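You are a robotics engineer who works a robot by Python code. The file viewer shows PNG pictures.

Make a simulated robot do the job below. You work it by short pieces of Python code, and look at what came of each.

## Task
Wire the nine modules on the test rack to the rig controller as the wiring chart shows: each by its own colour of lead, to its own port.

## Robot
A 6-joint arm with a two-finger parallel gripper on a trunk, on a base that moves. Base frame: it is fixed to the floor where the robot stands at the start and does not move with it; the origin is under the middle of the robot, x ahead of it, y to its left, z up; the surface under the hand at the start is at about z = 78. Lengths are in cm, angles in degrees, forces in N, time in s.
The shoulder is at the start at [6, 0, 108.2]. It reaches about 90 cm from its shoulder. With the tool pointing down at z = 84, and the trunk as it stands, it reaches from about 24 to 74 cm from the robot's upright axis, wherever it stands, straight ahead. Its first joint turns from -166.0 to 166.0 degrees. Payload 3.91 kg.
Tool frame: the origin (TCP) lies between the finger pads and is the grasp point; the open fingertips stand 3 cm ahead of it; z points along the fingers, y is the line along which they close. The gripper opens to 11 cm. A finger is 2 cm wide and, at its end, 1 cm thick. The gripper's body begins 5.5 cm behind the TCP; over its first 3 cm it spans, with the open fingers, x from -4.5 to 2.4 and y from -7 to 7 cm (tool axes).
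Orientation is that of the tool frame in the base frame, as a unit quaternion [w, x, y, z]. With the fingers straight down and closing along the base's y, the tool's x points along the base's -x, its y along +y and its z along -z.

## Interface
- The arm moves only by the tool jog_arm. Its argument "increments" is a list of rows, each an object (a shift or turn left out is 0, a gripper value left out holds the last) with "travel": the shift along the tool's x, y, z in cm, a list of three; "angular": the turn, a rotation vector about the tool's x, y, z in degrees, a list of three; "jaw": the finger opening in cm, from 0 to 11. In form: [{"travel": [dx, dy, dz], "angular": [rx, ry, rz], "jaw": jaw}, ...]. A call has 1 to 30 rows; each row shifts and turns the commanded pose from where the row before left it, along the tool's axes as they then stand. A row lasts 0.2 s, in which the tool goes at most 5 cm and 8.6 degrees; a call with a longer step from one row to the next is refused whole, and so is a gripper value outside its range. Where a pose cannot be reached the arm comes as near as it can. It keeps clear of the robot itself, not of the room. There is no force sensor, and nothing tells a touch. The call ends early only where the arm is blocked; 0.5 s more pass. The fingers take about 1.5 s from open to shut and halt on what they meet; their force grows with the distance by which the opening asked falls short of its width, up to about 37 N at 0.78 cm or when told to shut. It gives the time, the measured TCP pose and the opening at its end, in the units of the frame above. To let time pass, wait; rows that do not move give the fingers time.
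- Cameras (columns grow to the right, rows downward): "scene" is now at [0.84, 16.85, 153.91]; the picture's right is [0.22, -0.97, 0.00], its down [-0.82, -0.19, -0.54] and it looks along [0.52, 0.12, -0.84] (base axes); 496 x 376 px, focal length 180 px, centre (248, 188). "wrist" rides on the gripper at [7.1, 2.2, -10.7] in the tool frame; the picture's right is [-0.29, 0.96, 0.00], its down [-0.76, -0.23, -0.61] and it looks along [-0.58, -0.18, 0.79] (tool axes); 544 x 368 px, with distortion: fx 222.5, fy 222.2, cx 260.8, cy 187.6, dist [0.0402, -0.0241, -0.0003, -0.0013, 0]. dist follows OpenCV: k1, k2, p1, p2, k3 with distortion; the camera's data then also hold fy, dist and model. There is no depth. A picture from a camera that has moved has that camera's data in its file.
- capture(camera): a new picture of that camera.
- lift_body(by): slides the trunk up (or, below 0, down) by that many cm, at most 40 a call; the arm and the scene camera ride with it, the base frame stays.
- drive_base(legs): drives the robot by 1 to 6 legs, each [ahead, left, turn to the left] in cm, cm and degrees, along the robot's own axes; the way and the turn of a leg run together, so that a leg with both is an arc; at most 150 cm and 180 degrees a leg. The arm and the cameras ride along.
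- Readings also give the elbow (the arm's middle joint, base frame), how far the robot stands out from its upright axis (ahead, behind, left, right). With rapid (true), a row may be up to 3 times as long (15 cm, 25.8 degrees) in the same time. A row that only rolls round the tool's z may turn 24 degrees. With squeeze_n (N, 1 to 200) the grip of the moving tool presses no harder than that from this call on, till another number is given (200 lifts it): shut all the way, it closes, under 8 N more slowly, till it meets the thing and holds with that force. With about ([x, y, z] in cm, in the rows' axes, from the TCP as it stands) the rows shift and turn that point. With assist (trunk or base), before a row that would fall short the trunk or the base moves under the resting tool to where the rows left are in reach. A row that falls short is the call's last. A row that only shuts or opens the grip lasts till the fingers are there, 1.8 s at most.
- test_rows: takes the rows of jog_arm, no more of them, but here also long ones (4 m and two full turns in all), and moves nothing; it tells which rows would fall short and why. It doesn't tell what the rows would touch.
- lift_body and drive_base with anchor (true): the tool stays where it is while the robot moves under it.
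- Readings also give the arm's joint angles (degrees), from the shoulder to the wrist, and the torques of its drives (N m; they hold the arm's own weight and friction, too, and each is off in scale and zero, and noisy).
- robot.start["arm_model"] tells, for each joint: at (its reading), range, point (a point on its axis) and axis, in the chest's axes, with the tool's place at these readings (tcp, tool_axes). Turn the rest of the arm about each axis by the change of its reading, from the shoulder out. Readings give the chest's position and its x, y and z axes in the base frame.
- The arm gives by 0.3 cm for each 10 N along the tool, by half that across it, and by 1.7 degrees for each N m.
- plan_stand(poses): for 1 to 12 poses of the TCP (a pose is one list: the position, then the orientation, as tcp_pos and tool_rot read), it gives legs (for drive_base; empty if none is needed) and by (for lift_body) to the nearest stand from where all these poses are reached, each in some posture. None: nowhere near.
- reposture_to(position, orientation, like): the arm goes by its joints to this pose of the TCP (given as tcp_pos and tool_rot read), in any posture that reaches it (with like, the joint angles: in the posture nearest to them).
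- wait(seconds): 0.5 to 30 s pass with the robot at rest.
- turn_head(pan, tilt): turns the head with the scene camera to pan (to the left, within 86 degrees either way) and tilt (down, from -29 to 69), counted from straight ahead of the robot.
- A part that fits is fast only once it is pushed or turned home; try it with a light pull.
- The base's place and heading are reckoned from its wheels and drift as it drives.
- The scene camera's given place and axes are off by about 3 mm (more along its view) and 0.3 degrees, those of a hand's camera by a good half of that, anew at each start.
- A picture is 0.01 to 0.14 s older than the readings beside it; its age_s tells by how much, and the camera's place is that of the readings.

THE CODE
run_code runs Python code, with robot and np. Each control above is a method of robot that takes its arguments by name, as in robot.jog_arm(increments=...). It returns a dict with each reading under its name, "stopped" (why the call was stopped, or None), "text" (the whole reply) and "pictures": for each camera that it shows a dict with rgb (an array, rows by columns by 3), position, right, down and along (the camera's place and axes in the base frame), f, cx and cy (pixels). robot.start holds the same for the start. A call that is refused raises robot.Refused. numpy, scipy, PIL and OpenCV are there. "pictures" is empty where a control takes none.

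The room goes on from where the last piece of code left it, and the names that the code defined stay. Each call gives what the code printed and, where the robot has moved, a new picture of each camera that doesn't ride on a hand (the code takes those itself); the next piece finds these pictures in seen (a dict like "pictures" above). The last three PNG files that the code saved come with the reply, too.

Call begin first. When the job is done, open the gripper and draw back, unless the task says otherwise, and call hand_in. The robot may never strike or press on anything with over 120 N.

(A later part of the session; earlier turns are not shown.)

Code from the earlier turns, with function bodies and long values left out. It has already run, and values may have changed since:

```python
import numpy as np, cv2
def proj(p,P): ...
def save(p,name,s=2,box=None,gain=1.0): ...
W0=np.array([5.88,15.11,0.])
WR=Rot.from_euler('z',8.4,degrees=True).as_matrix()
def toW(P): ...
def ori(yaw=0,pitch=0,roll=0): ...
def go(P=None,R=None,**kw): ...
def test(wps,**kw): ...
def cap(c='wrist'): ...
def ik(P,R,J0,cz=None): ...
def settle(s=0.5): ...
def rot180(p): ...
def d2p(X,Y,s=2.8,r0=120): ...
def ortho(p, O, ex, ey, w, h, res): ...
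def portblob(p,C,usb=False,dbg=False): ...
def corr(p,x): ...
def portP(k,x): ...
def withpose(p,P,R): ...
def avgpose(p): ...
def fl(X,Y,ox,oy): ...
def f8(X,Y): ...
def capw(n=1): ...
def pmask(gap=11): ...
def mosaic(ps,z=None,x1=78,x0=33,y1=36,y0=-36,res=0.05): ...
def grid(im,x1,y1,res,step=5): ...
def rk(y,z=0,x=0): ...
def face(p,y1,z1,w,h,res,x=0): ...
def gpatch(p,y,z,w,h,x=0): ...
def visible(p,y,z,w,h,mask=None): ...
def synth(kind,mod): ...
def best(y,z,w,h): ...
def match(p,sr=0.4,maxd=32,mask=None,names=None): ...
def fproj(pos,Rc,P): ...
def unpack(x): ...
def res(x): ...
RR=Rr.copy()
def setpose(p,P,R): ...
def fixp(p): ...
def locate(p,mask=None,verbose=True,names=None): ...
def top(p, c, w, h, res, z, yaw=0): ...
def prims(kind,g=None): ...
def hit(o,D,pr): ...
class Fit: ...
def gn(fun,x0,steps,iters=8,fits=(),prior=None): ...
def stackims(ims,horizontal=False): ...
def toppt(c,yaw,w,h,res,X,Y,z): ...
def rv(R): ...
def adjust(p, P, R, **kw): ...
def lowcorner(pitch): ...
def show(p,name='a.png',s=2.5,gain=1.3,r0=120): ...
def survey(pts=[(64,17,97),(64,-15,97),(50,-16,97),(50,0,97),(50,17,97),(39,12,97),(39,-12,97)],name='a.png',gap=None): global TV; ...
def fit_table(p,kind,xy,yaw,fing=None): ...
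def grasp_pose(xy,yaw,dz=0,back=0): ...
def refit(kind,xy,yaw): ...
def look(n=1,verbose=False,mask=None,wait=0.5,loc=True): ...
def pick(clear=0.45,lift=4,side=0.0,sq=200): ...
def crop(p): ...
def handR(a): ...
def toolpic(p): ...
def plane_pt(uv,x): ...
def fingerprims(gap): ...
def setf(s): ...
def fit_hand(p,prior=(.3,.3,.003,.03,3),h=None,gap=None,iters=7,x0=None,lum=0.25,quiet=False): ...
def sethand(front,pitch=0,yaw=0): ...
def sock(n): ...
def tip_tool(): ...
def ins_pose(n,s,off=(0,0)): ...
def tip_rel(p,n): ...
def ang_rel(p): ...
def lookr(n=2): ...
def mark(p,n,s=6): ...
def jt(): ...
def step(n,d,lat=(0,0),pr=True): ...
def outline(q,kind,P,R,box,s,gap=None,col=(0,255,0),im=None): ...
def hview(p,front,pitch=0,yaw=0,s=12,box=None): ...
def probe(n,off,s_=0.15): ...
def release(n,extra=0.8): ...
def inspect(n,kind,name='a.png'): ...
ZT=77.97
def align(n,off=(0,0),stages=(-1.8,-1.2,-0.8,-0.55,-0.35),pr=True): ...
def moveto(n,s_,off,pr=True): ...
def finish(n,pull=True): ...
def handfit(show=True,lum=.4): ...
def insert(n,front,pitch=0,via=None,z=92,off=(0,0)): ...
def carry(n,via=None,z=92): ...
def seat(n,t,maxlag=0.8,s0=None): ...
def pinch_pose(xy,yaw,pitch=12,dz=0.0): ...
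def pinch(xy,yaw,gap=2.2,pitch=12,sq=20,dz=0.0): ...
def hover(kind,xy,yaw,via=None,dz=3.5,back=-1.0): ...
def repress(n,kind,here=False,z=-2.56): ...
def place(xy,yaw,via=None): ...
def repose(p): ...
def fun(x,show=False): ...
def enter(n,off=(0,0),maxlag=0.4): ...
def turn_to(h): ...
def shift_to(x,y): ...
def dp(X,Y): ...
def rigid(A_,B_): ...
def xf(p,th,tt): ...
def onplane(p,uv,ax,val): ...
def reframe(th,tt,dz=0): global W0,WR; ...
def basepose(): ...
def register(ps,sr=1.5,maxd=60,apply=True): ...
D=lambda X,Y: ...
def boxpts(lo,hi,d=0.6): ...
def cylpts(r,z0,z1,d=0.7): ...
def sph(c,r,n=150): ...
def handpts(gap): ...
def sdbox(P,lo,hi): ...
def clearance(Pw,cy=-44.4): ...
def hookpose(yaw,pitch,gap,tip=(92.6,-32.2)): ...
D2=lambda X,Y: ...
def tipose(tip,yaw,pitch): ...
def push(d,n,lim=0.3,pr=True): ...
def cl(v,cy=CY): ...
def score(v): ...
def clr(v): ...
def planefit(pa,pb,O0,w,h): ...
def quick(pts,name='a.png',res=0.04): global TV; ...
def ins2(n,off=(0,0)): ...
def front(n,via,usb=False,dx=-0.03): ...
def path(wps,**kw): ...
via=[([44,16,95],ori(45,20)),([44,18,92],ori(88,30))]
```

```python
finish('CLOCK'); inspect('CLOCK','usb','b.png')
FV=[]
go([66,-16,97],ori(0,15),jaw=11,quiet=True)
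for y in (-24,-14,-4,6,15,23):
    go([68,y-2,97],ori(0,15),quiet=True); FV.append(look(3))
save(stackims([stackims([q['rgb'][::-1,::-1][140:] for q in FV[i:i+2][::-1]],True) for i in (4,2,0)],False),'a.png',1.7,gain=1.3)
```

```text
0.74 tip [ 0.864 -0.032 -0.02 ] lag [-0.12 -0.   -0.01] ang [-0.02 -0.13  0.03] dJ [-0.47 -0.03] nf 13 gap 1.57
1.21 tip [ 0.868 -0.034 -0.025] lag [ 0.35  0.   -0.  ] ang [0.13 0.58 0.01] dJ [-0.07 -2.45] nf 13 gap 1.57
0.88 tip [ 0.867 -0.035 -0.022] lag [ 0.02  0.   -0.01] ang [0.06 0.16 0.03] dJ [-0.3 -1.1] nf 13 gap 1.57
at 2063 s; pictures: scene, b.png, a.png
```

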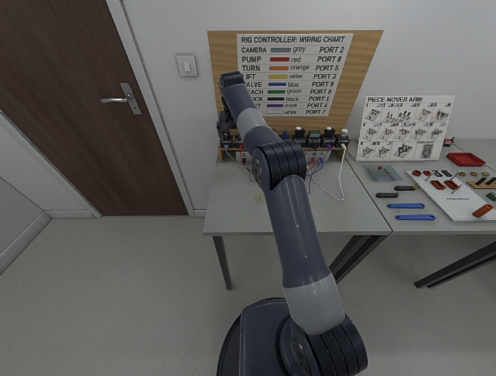

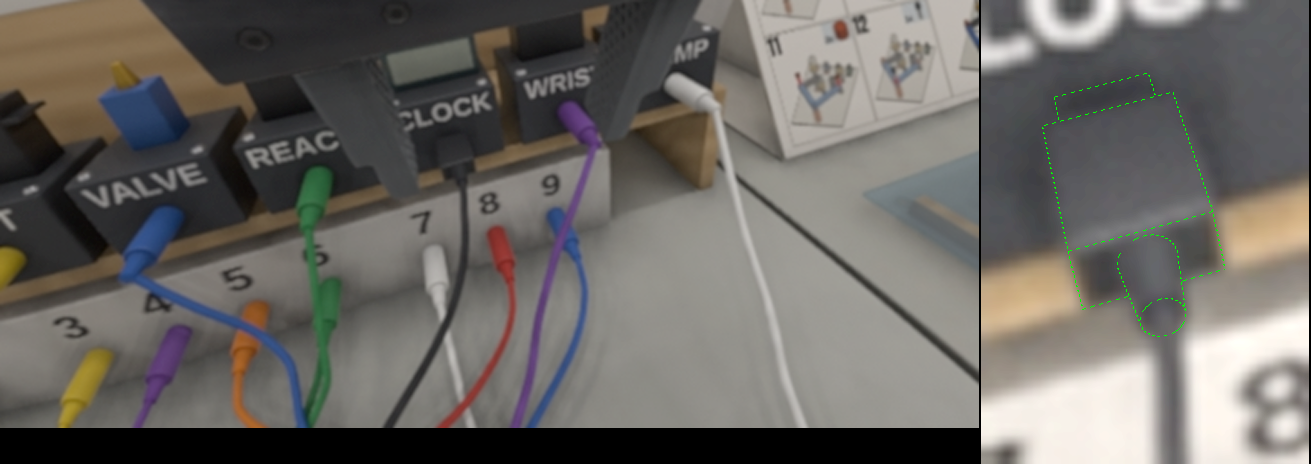

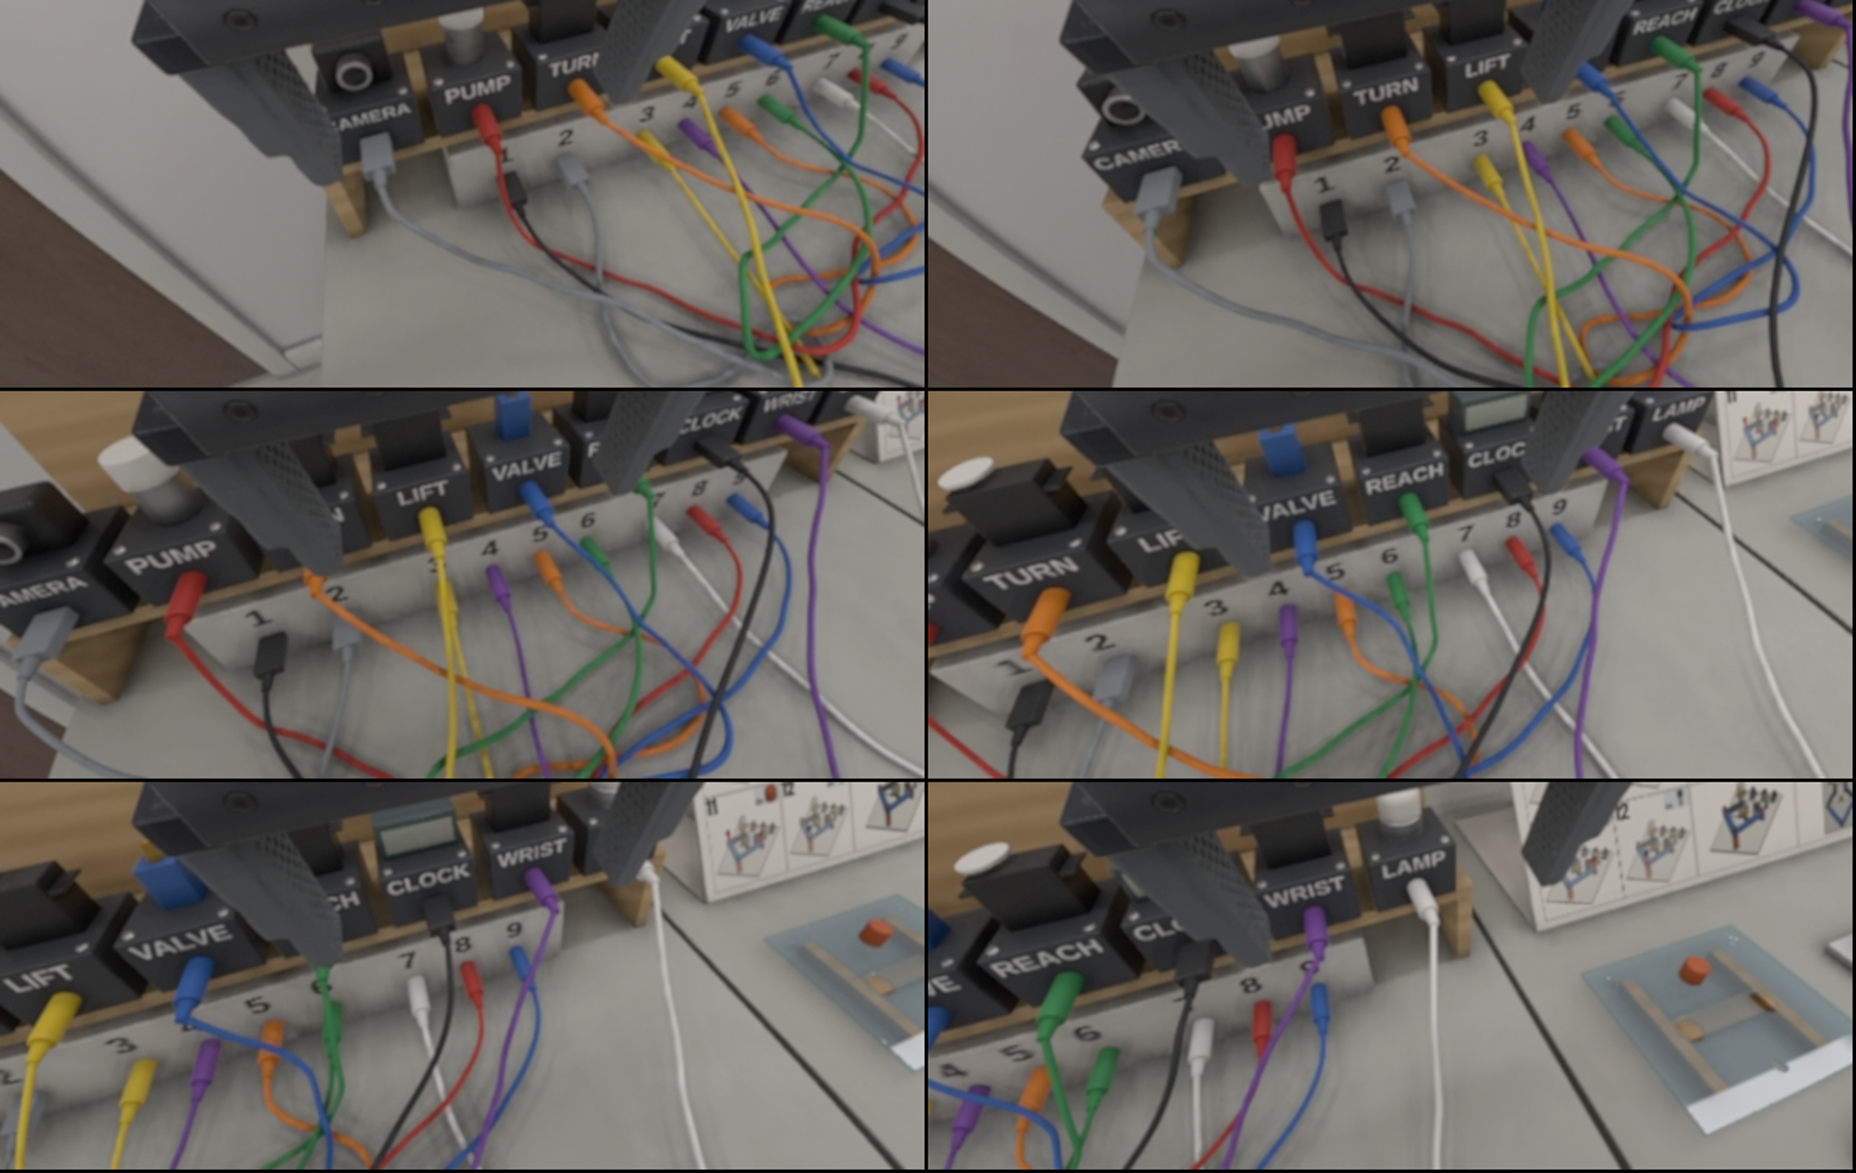

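```python
KIND={1:'usb',2:'usb',3:'jack',4:'jack',5:'jack',6:'jack',7:'dc',8:'dc',9:'dc','CAMERA':'usb','PUMP':'dc','TURN':'jack','LIFT':'jack','VALVE':'dc','REACH':'jack','CLOCK':'usb','WRIST':'jack','LAMP':'dc'}
def tile(n):
    S=sock(n); 
    c=[(abs((q['position'][1]-S[1])+6.5),i) for i,q in enumerate(FV)] if n!='LAMP' else [(0,0)]
    p=FV[min(c)[1]]
    uv=proj(p,[S+[-1.6,0,0]])[0].astype(int); b=(uv[0]-24,uv[1]-24,uv[0]+24,uv[1]+24)
    o=np.ascontiguousarray(outline(p,KIND[n],S,RR,b,6)); cv2.putText(o,str(n),(5,20),0,0.7,(255,0,255),2); return o
T=[tile(n) for n in KIND]
save(stackims([stackims(T[i:i+6],True) for i in (0,6,12)],False),'a.png',1)
```

```text
at 2063 s; pictures: a.png
```

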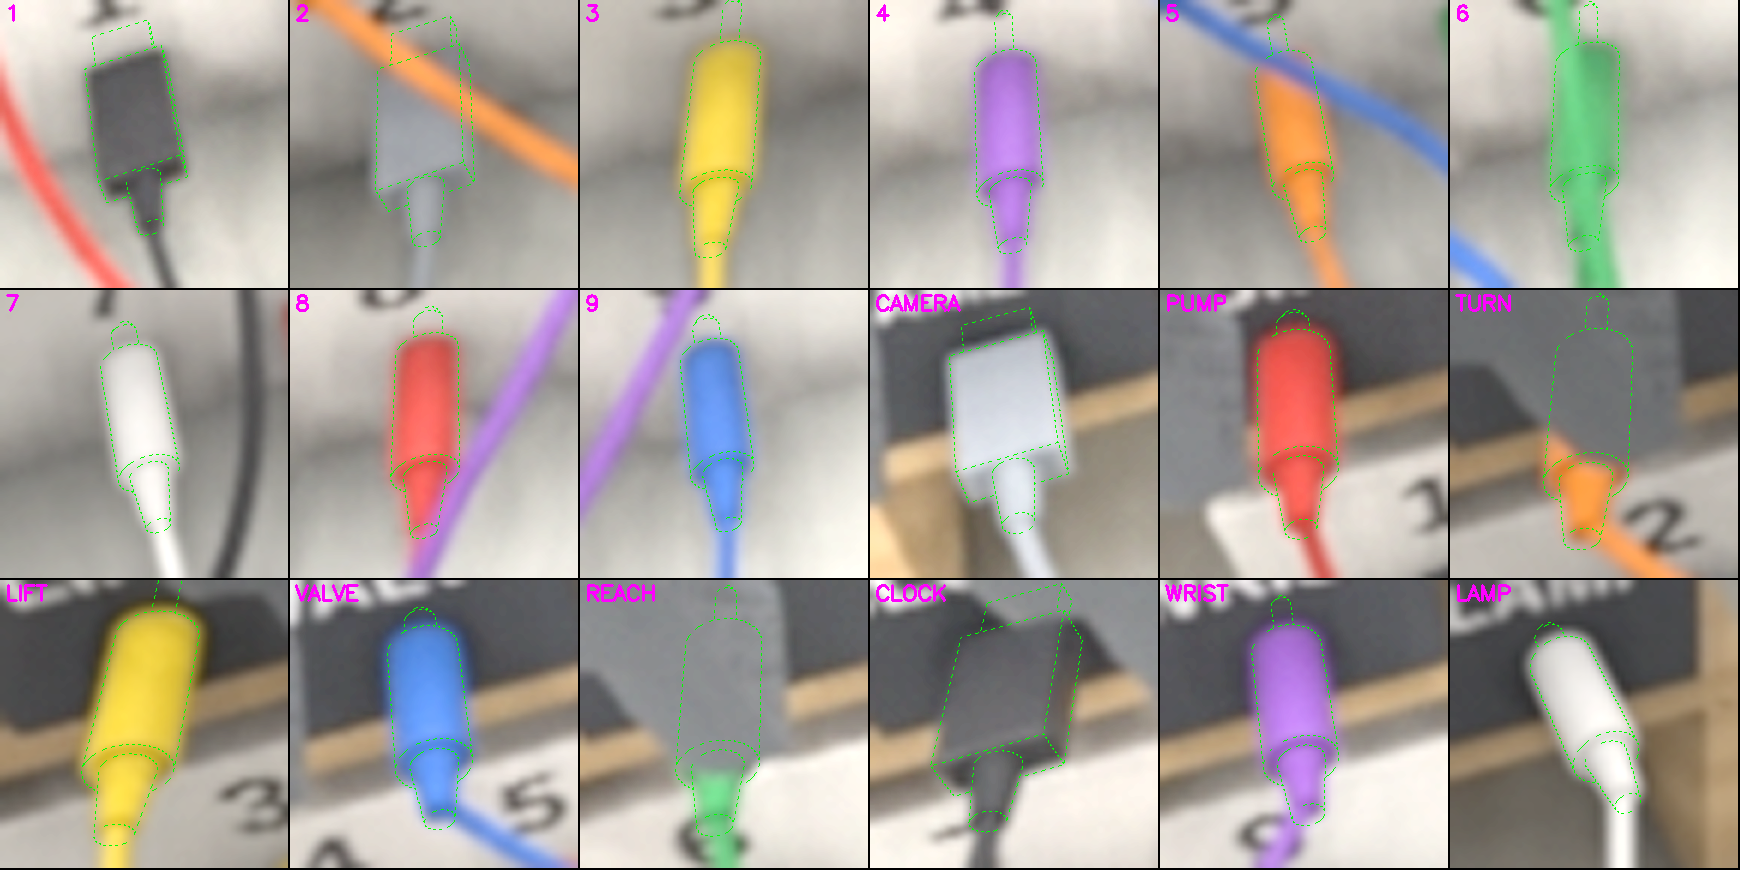

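```python
go([58,15,102],ori(0,25),quiet=True); go([52,0,108],ori(0,62),quiet=True); pc=look(2,loc=False)
save(pc['rgb'][::-1,::-1],'b.png',2.5,gain=1.3)
go([50,-4,104],ori(0,30),quiet=True); pw=look(2,loc=False); save(pw['rgb'][::-1,::-1],'c.png',2.5,gain=1.3)
go([36,26,108],ori(30,25),jaw=11); settle(2); s=cap('scene')
s0=dict(robot.start['pictures']['scene'])
print(W0,rv(WR))
def toWpic(q):
    q=dict(q); q['position']=toW(q['position'])
    for k in ('right','down','along'): q[k]=WR.T@np.array(q[k])
    return q
a=grid(ortho(toWpic(s0),[100,35,ZT],[0,-1,0],[-1,0,0],145,68,0.11),100,35,0.11,step=10)
b=grid(ortho(s,[100,35,ZT],[0,-1,0],[-1,0,0],145,68,0.11),100,35,0.11,step=10)
save(stackims([a,b],False),'a.png',1,gain=1.3)
```

```text
t 2071.7 p [ 35.82  26.3  108.22] err [-0.18  0.3   0.22] [ 0.  -0.2  0. ] gap 11.01 J [-42.7, 1.2, 0.0, 77.1, -5.4, 77.1, 12.5] stop None
[-10.92057232  10.97029401   0.04597095] [ 0.          0.         -3.29415043]
at 2074 s; pictures: scene, b.png, c.png, a.png
```

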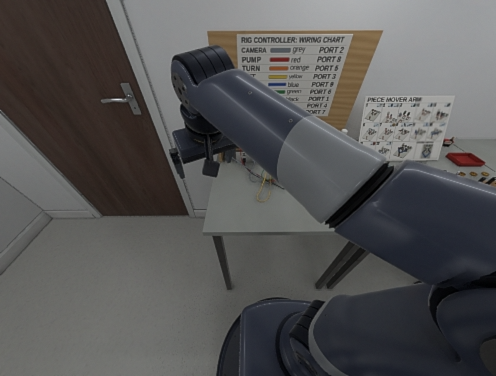

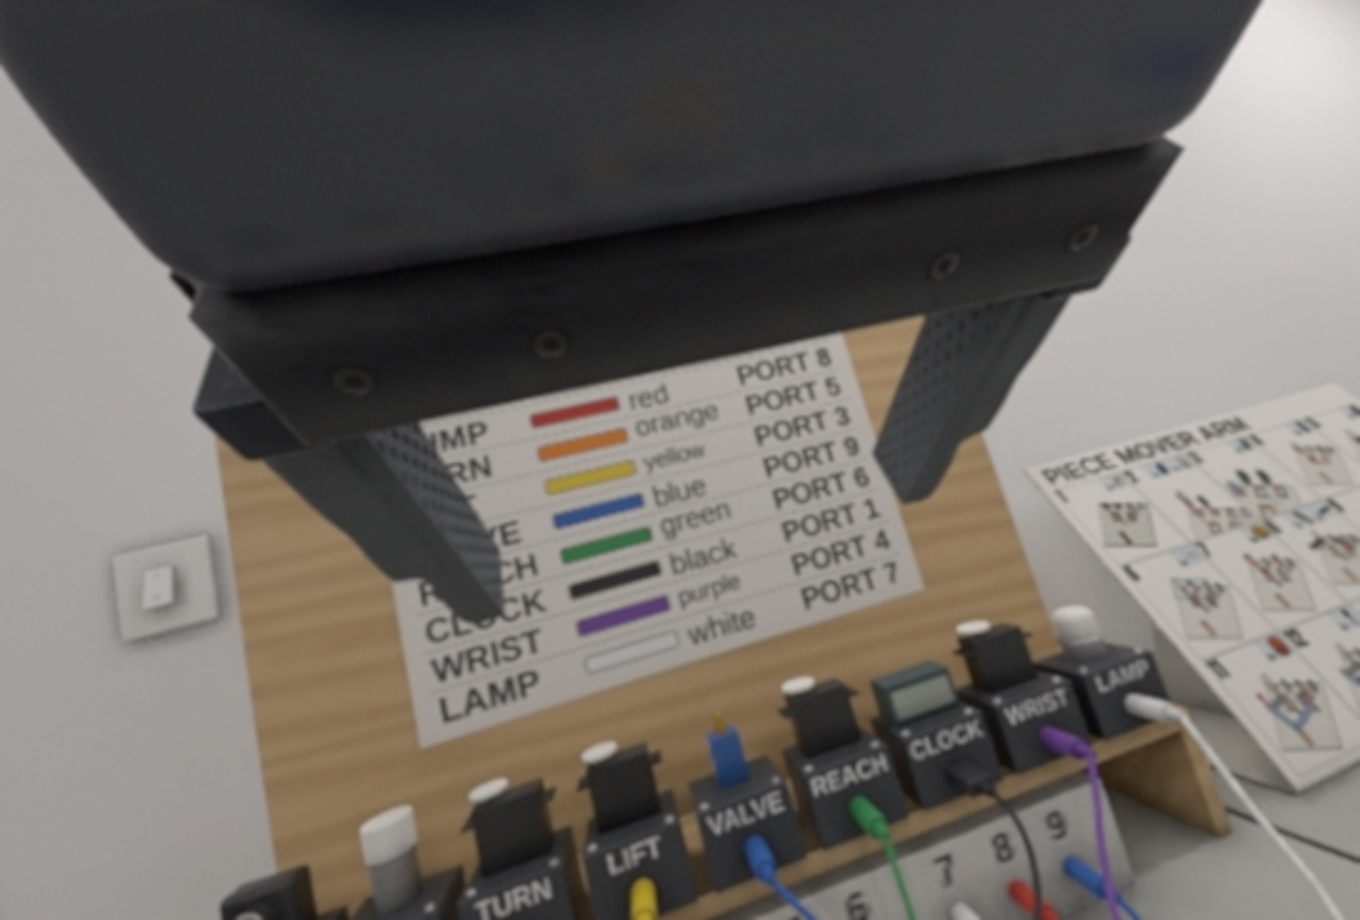

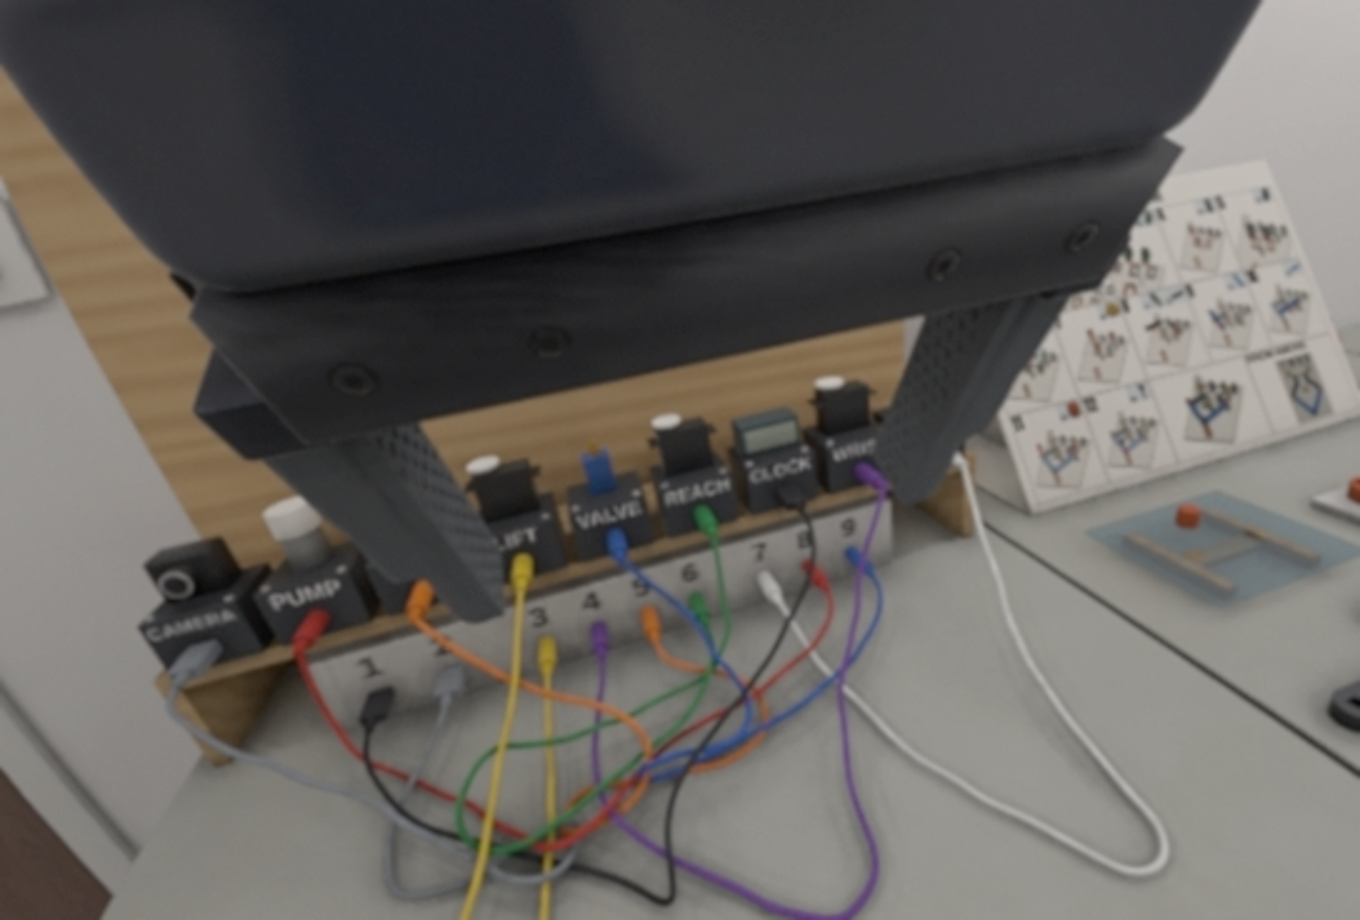

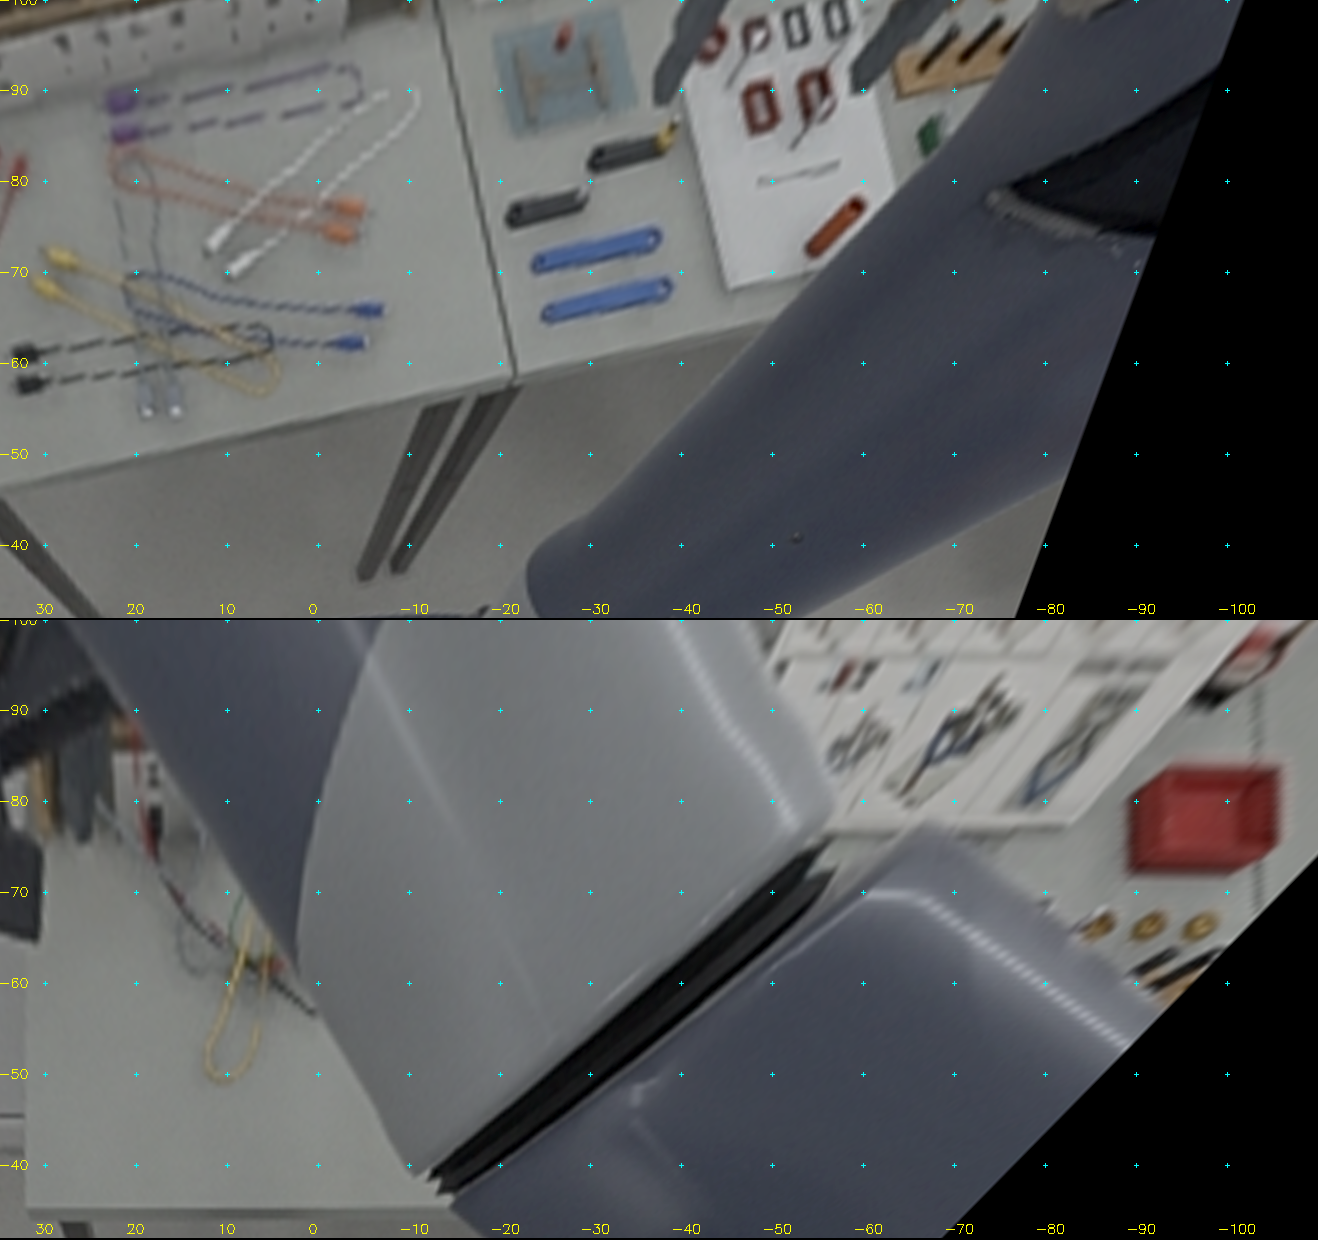

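```python
go([40,0,110],ori(0,25),quiet=True); go([42,-30,106],ori(-40,25),quiet=True); pn=look(2,loc=False)
save(pn['rgb'][::-1,::-1],'b.png',2.2,gain=1.3)
go([38,0,108],ori(0,25),jaw=11); settle(2); s=cap('scene')
save(s['rgb'][20:260,190:496],'a.png',4,gain=1.3)
```

```text
t 2082.3 p [ 37.81   0.28 107.94] err [-0.19  0.28 -0.06] [ 0.  -0.7  0. ] gap 11.01 J [1.0, -10.5, 0.0, 87.3, 0.7, 77.7, -1.4] stop None
at 2084 s; pictures: scene, b.png, a.png
```

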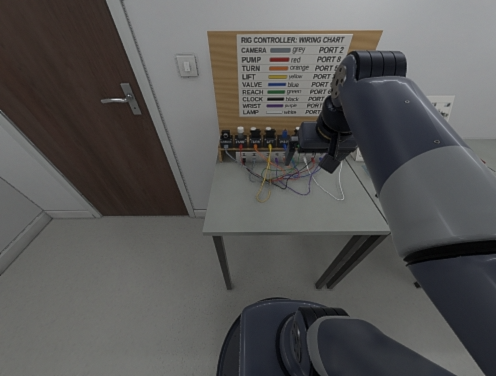

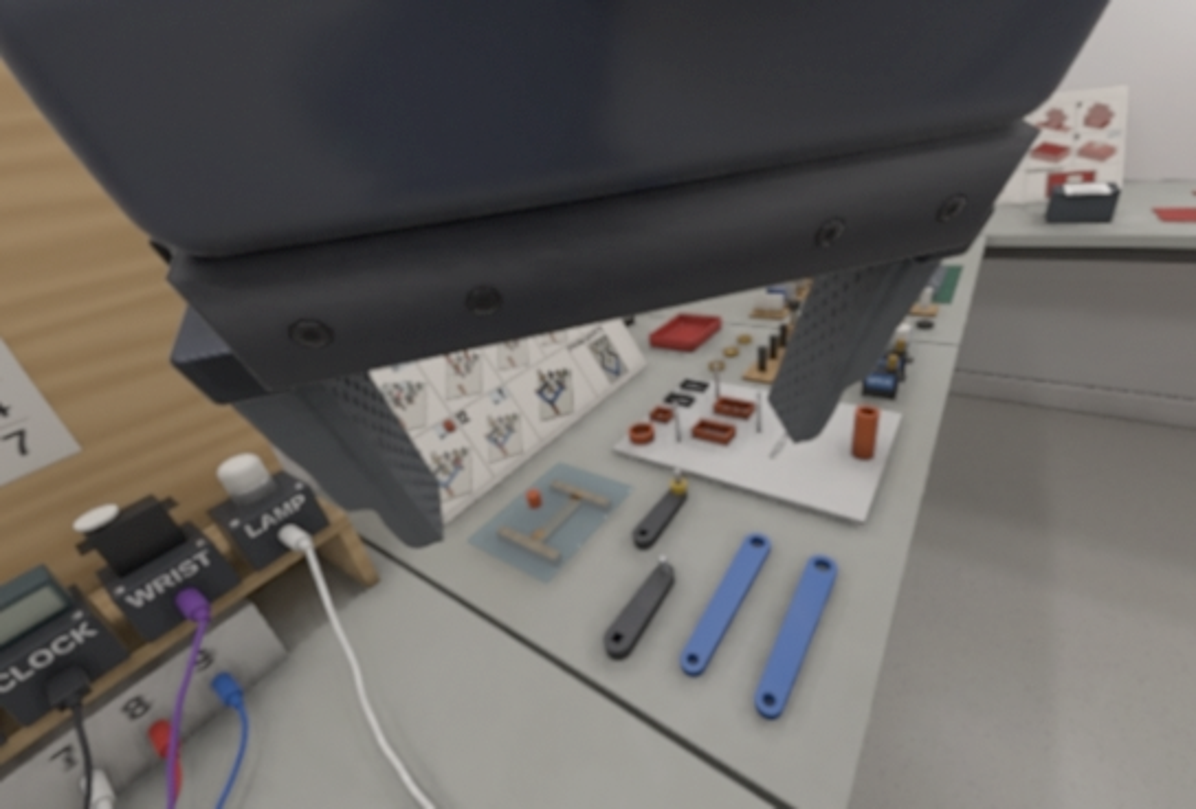

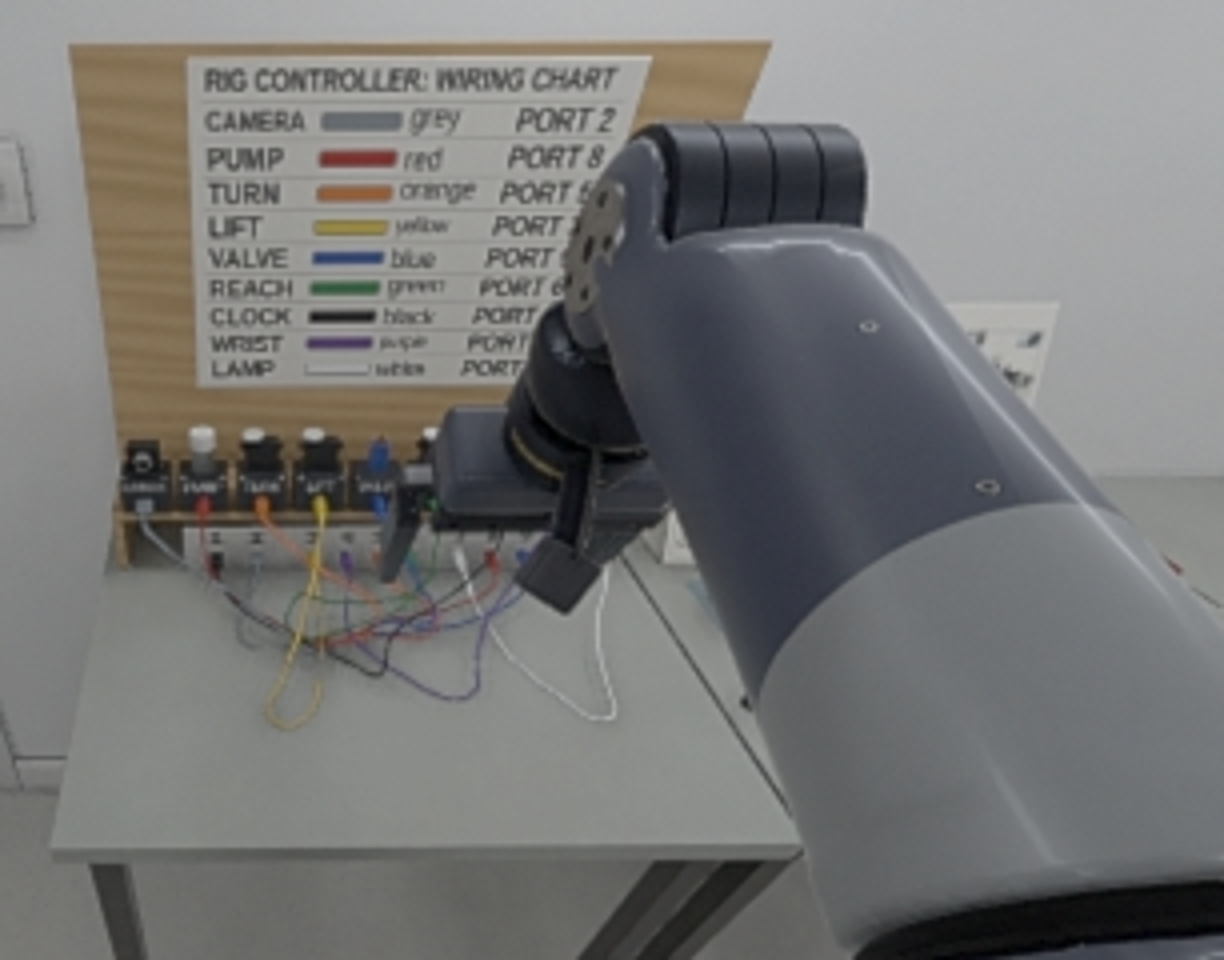

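Request:
hand_in()

```text
Handed in.
```

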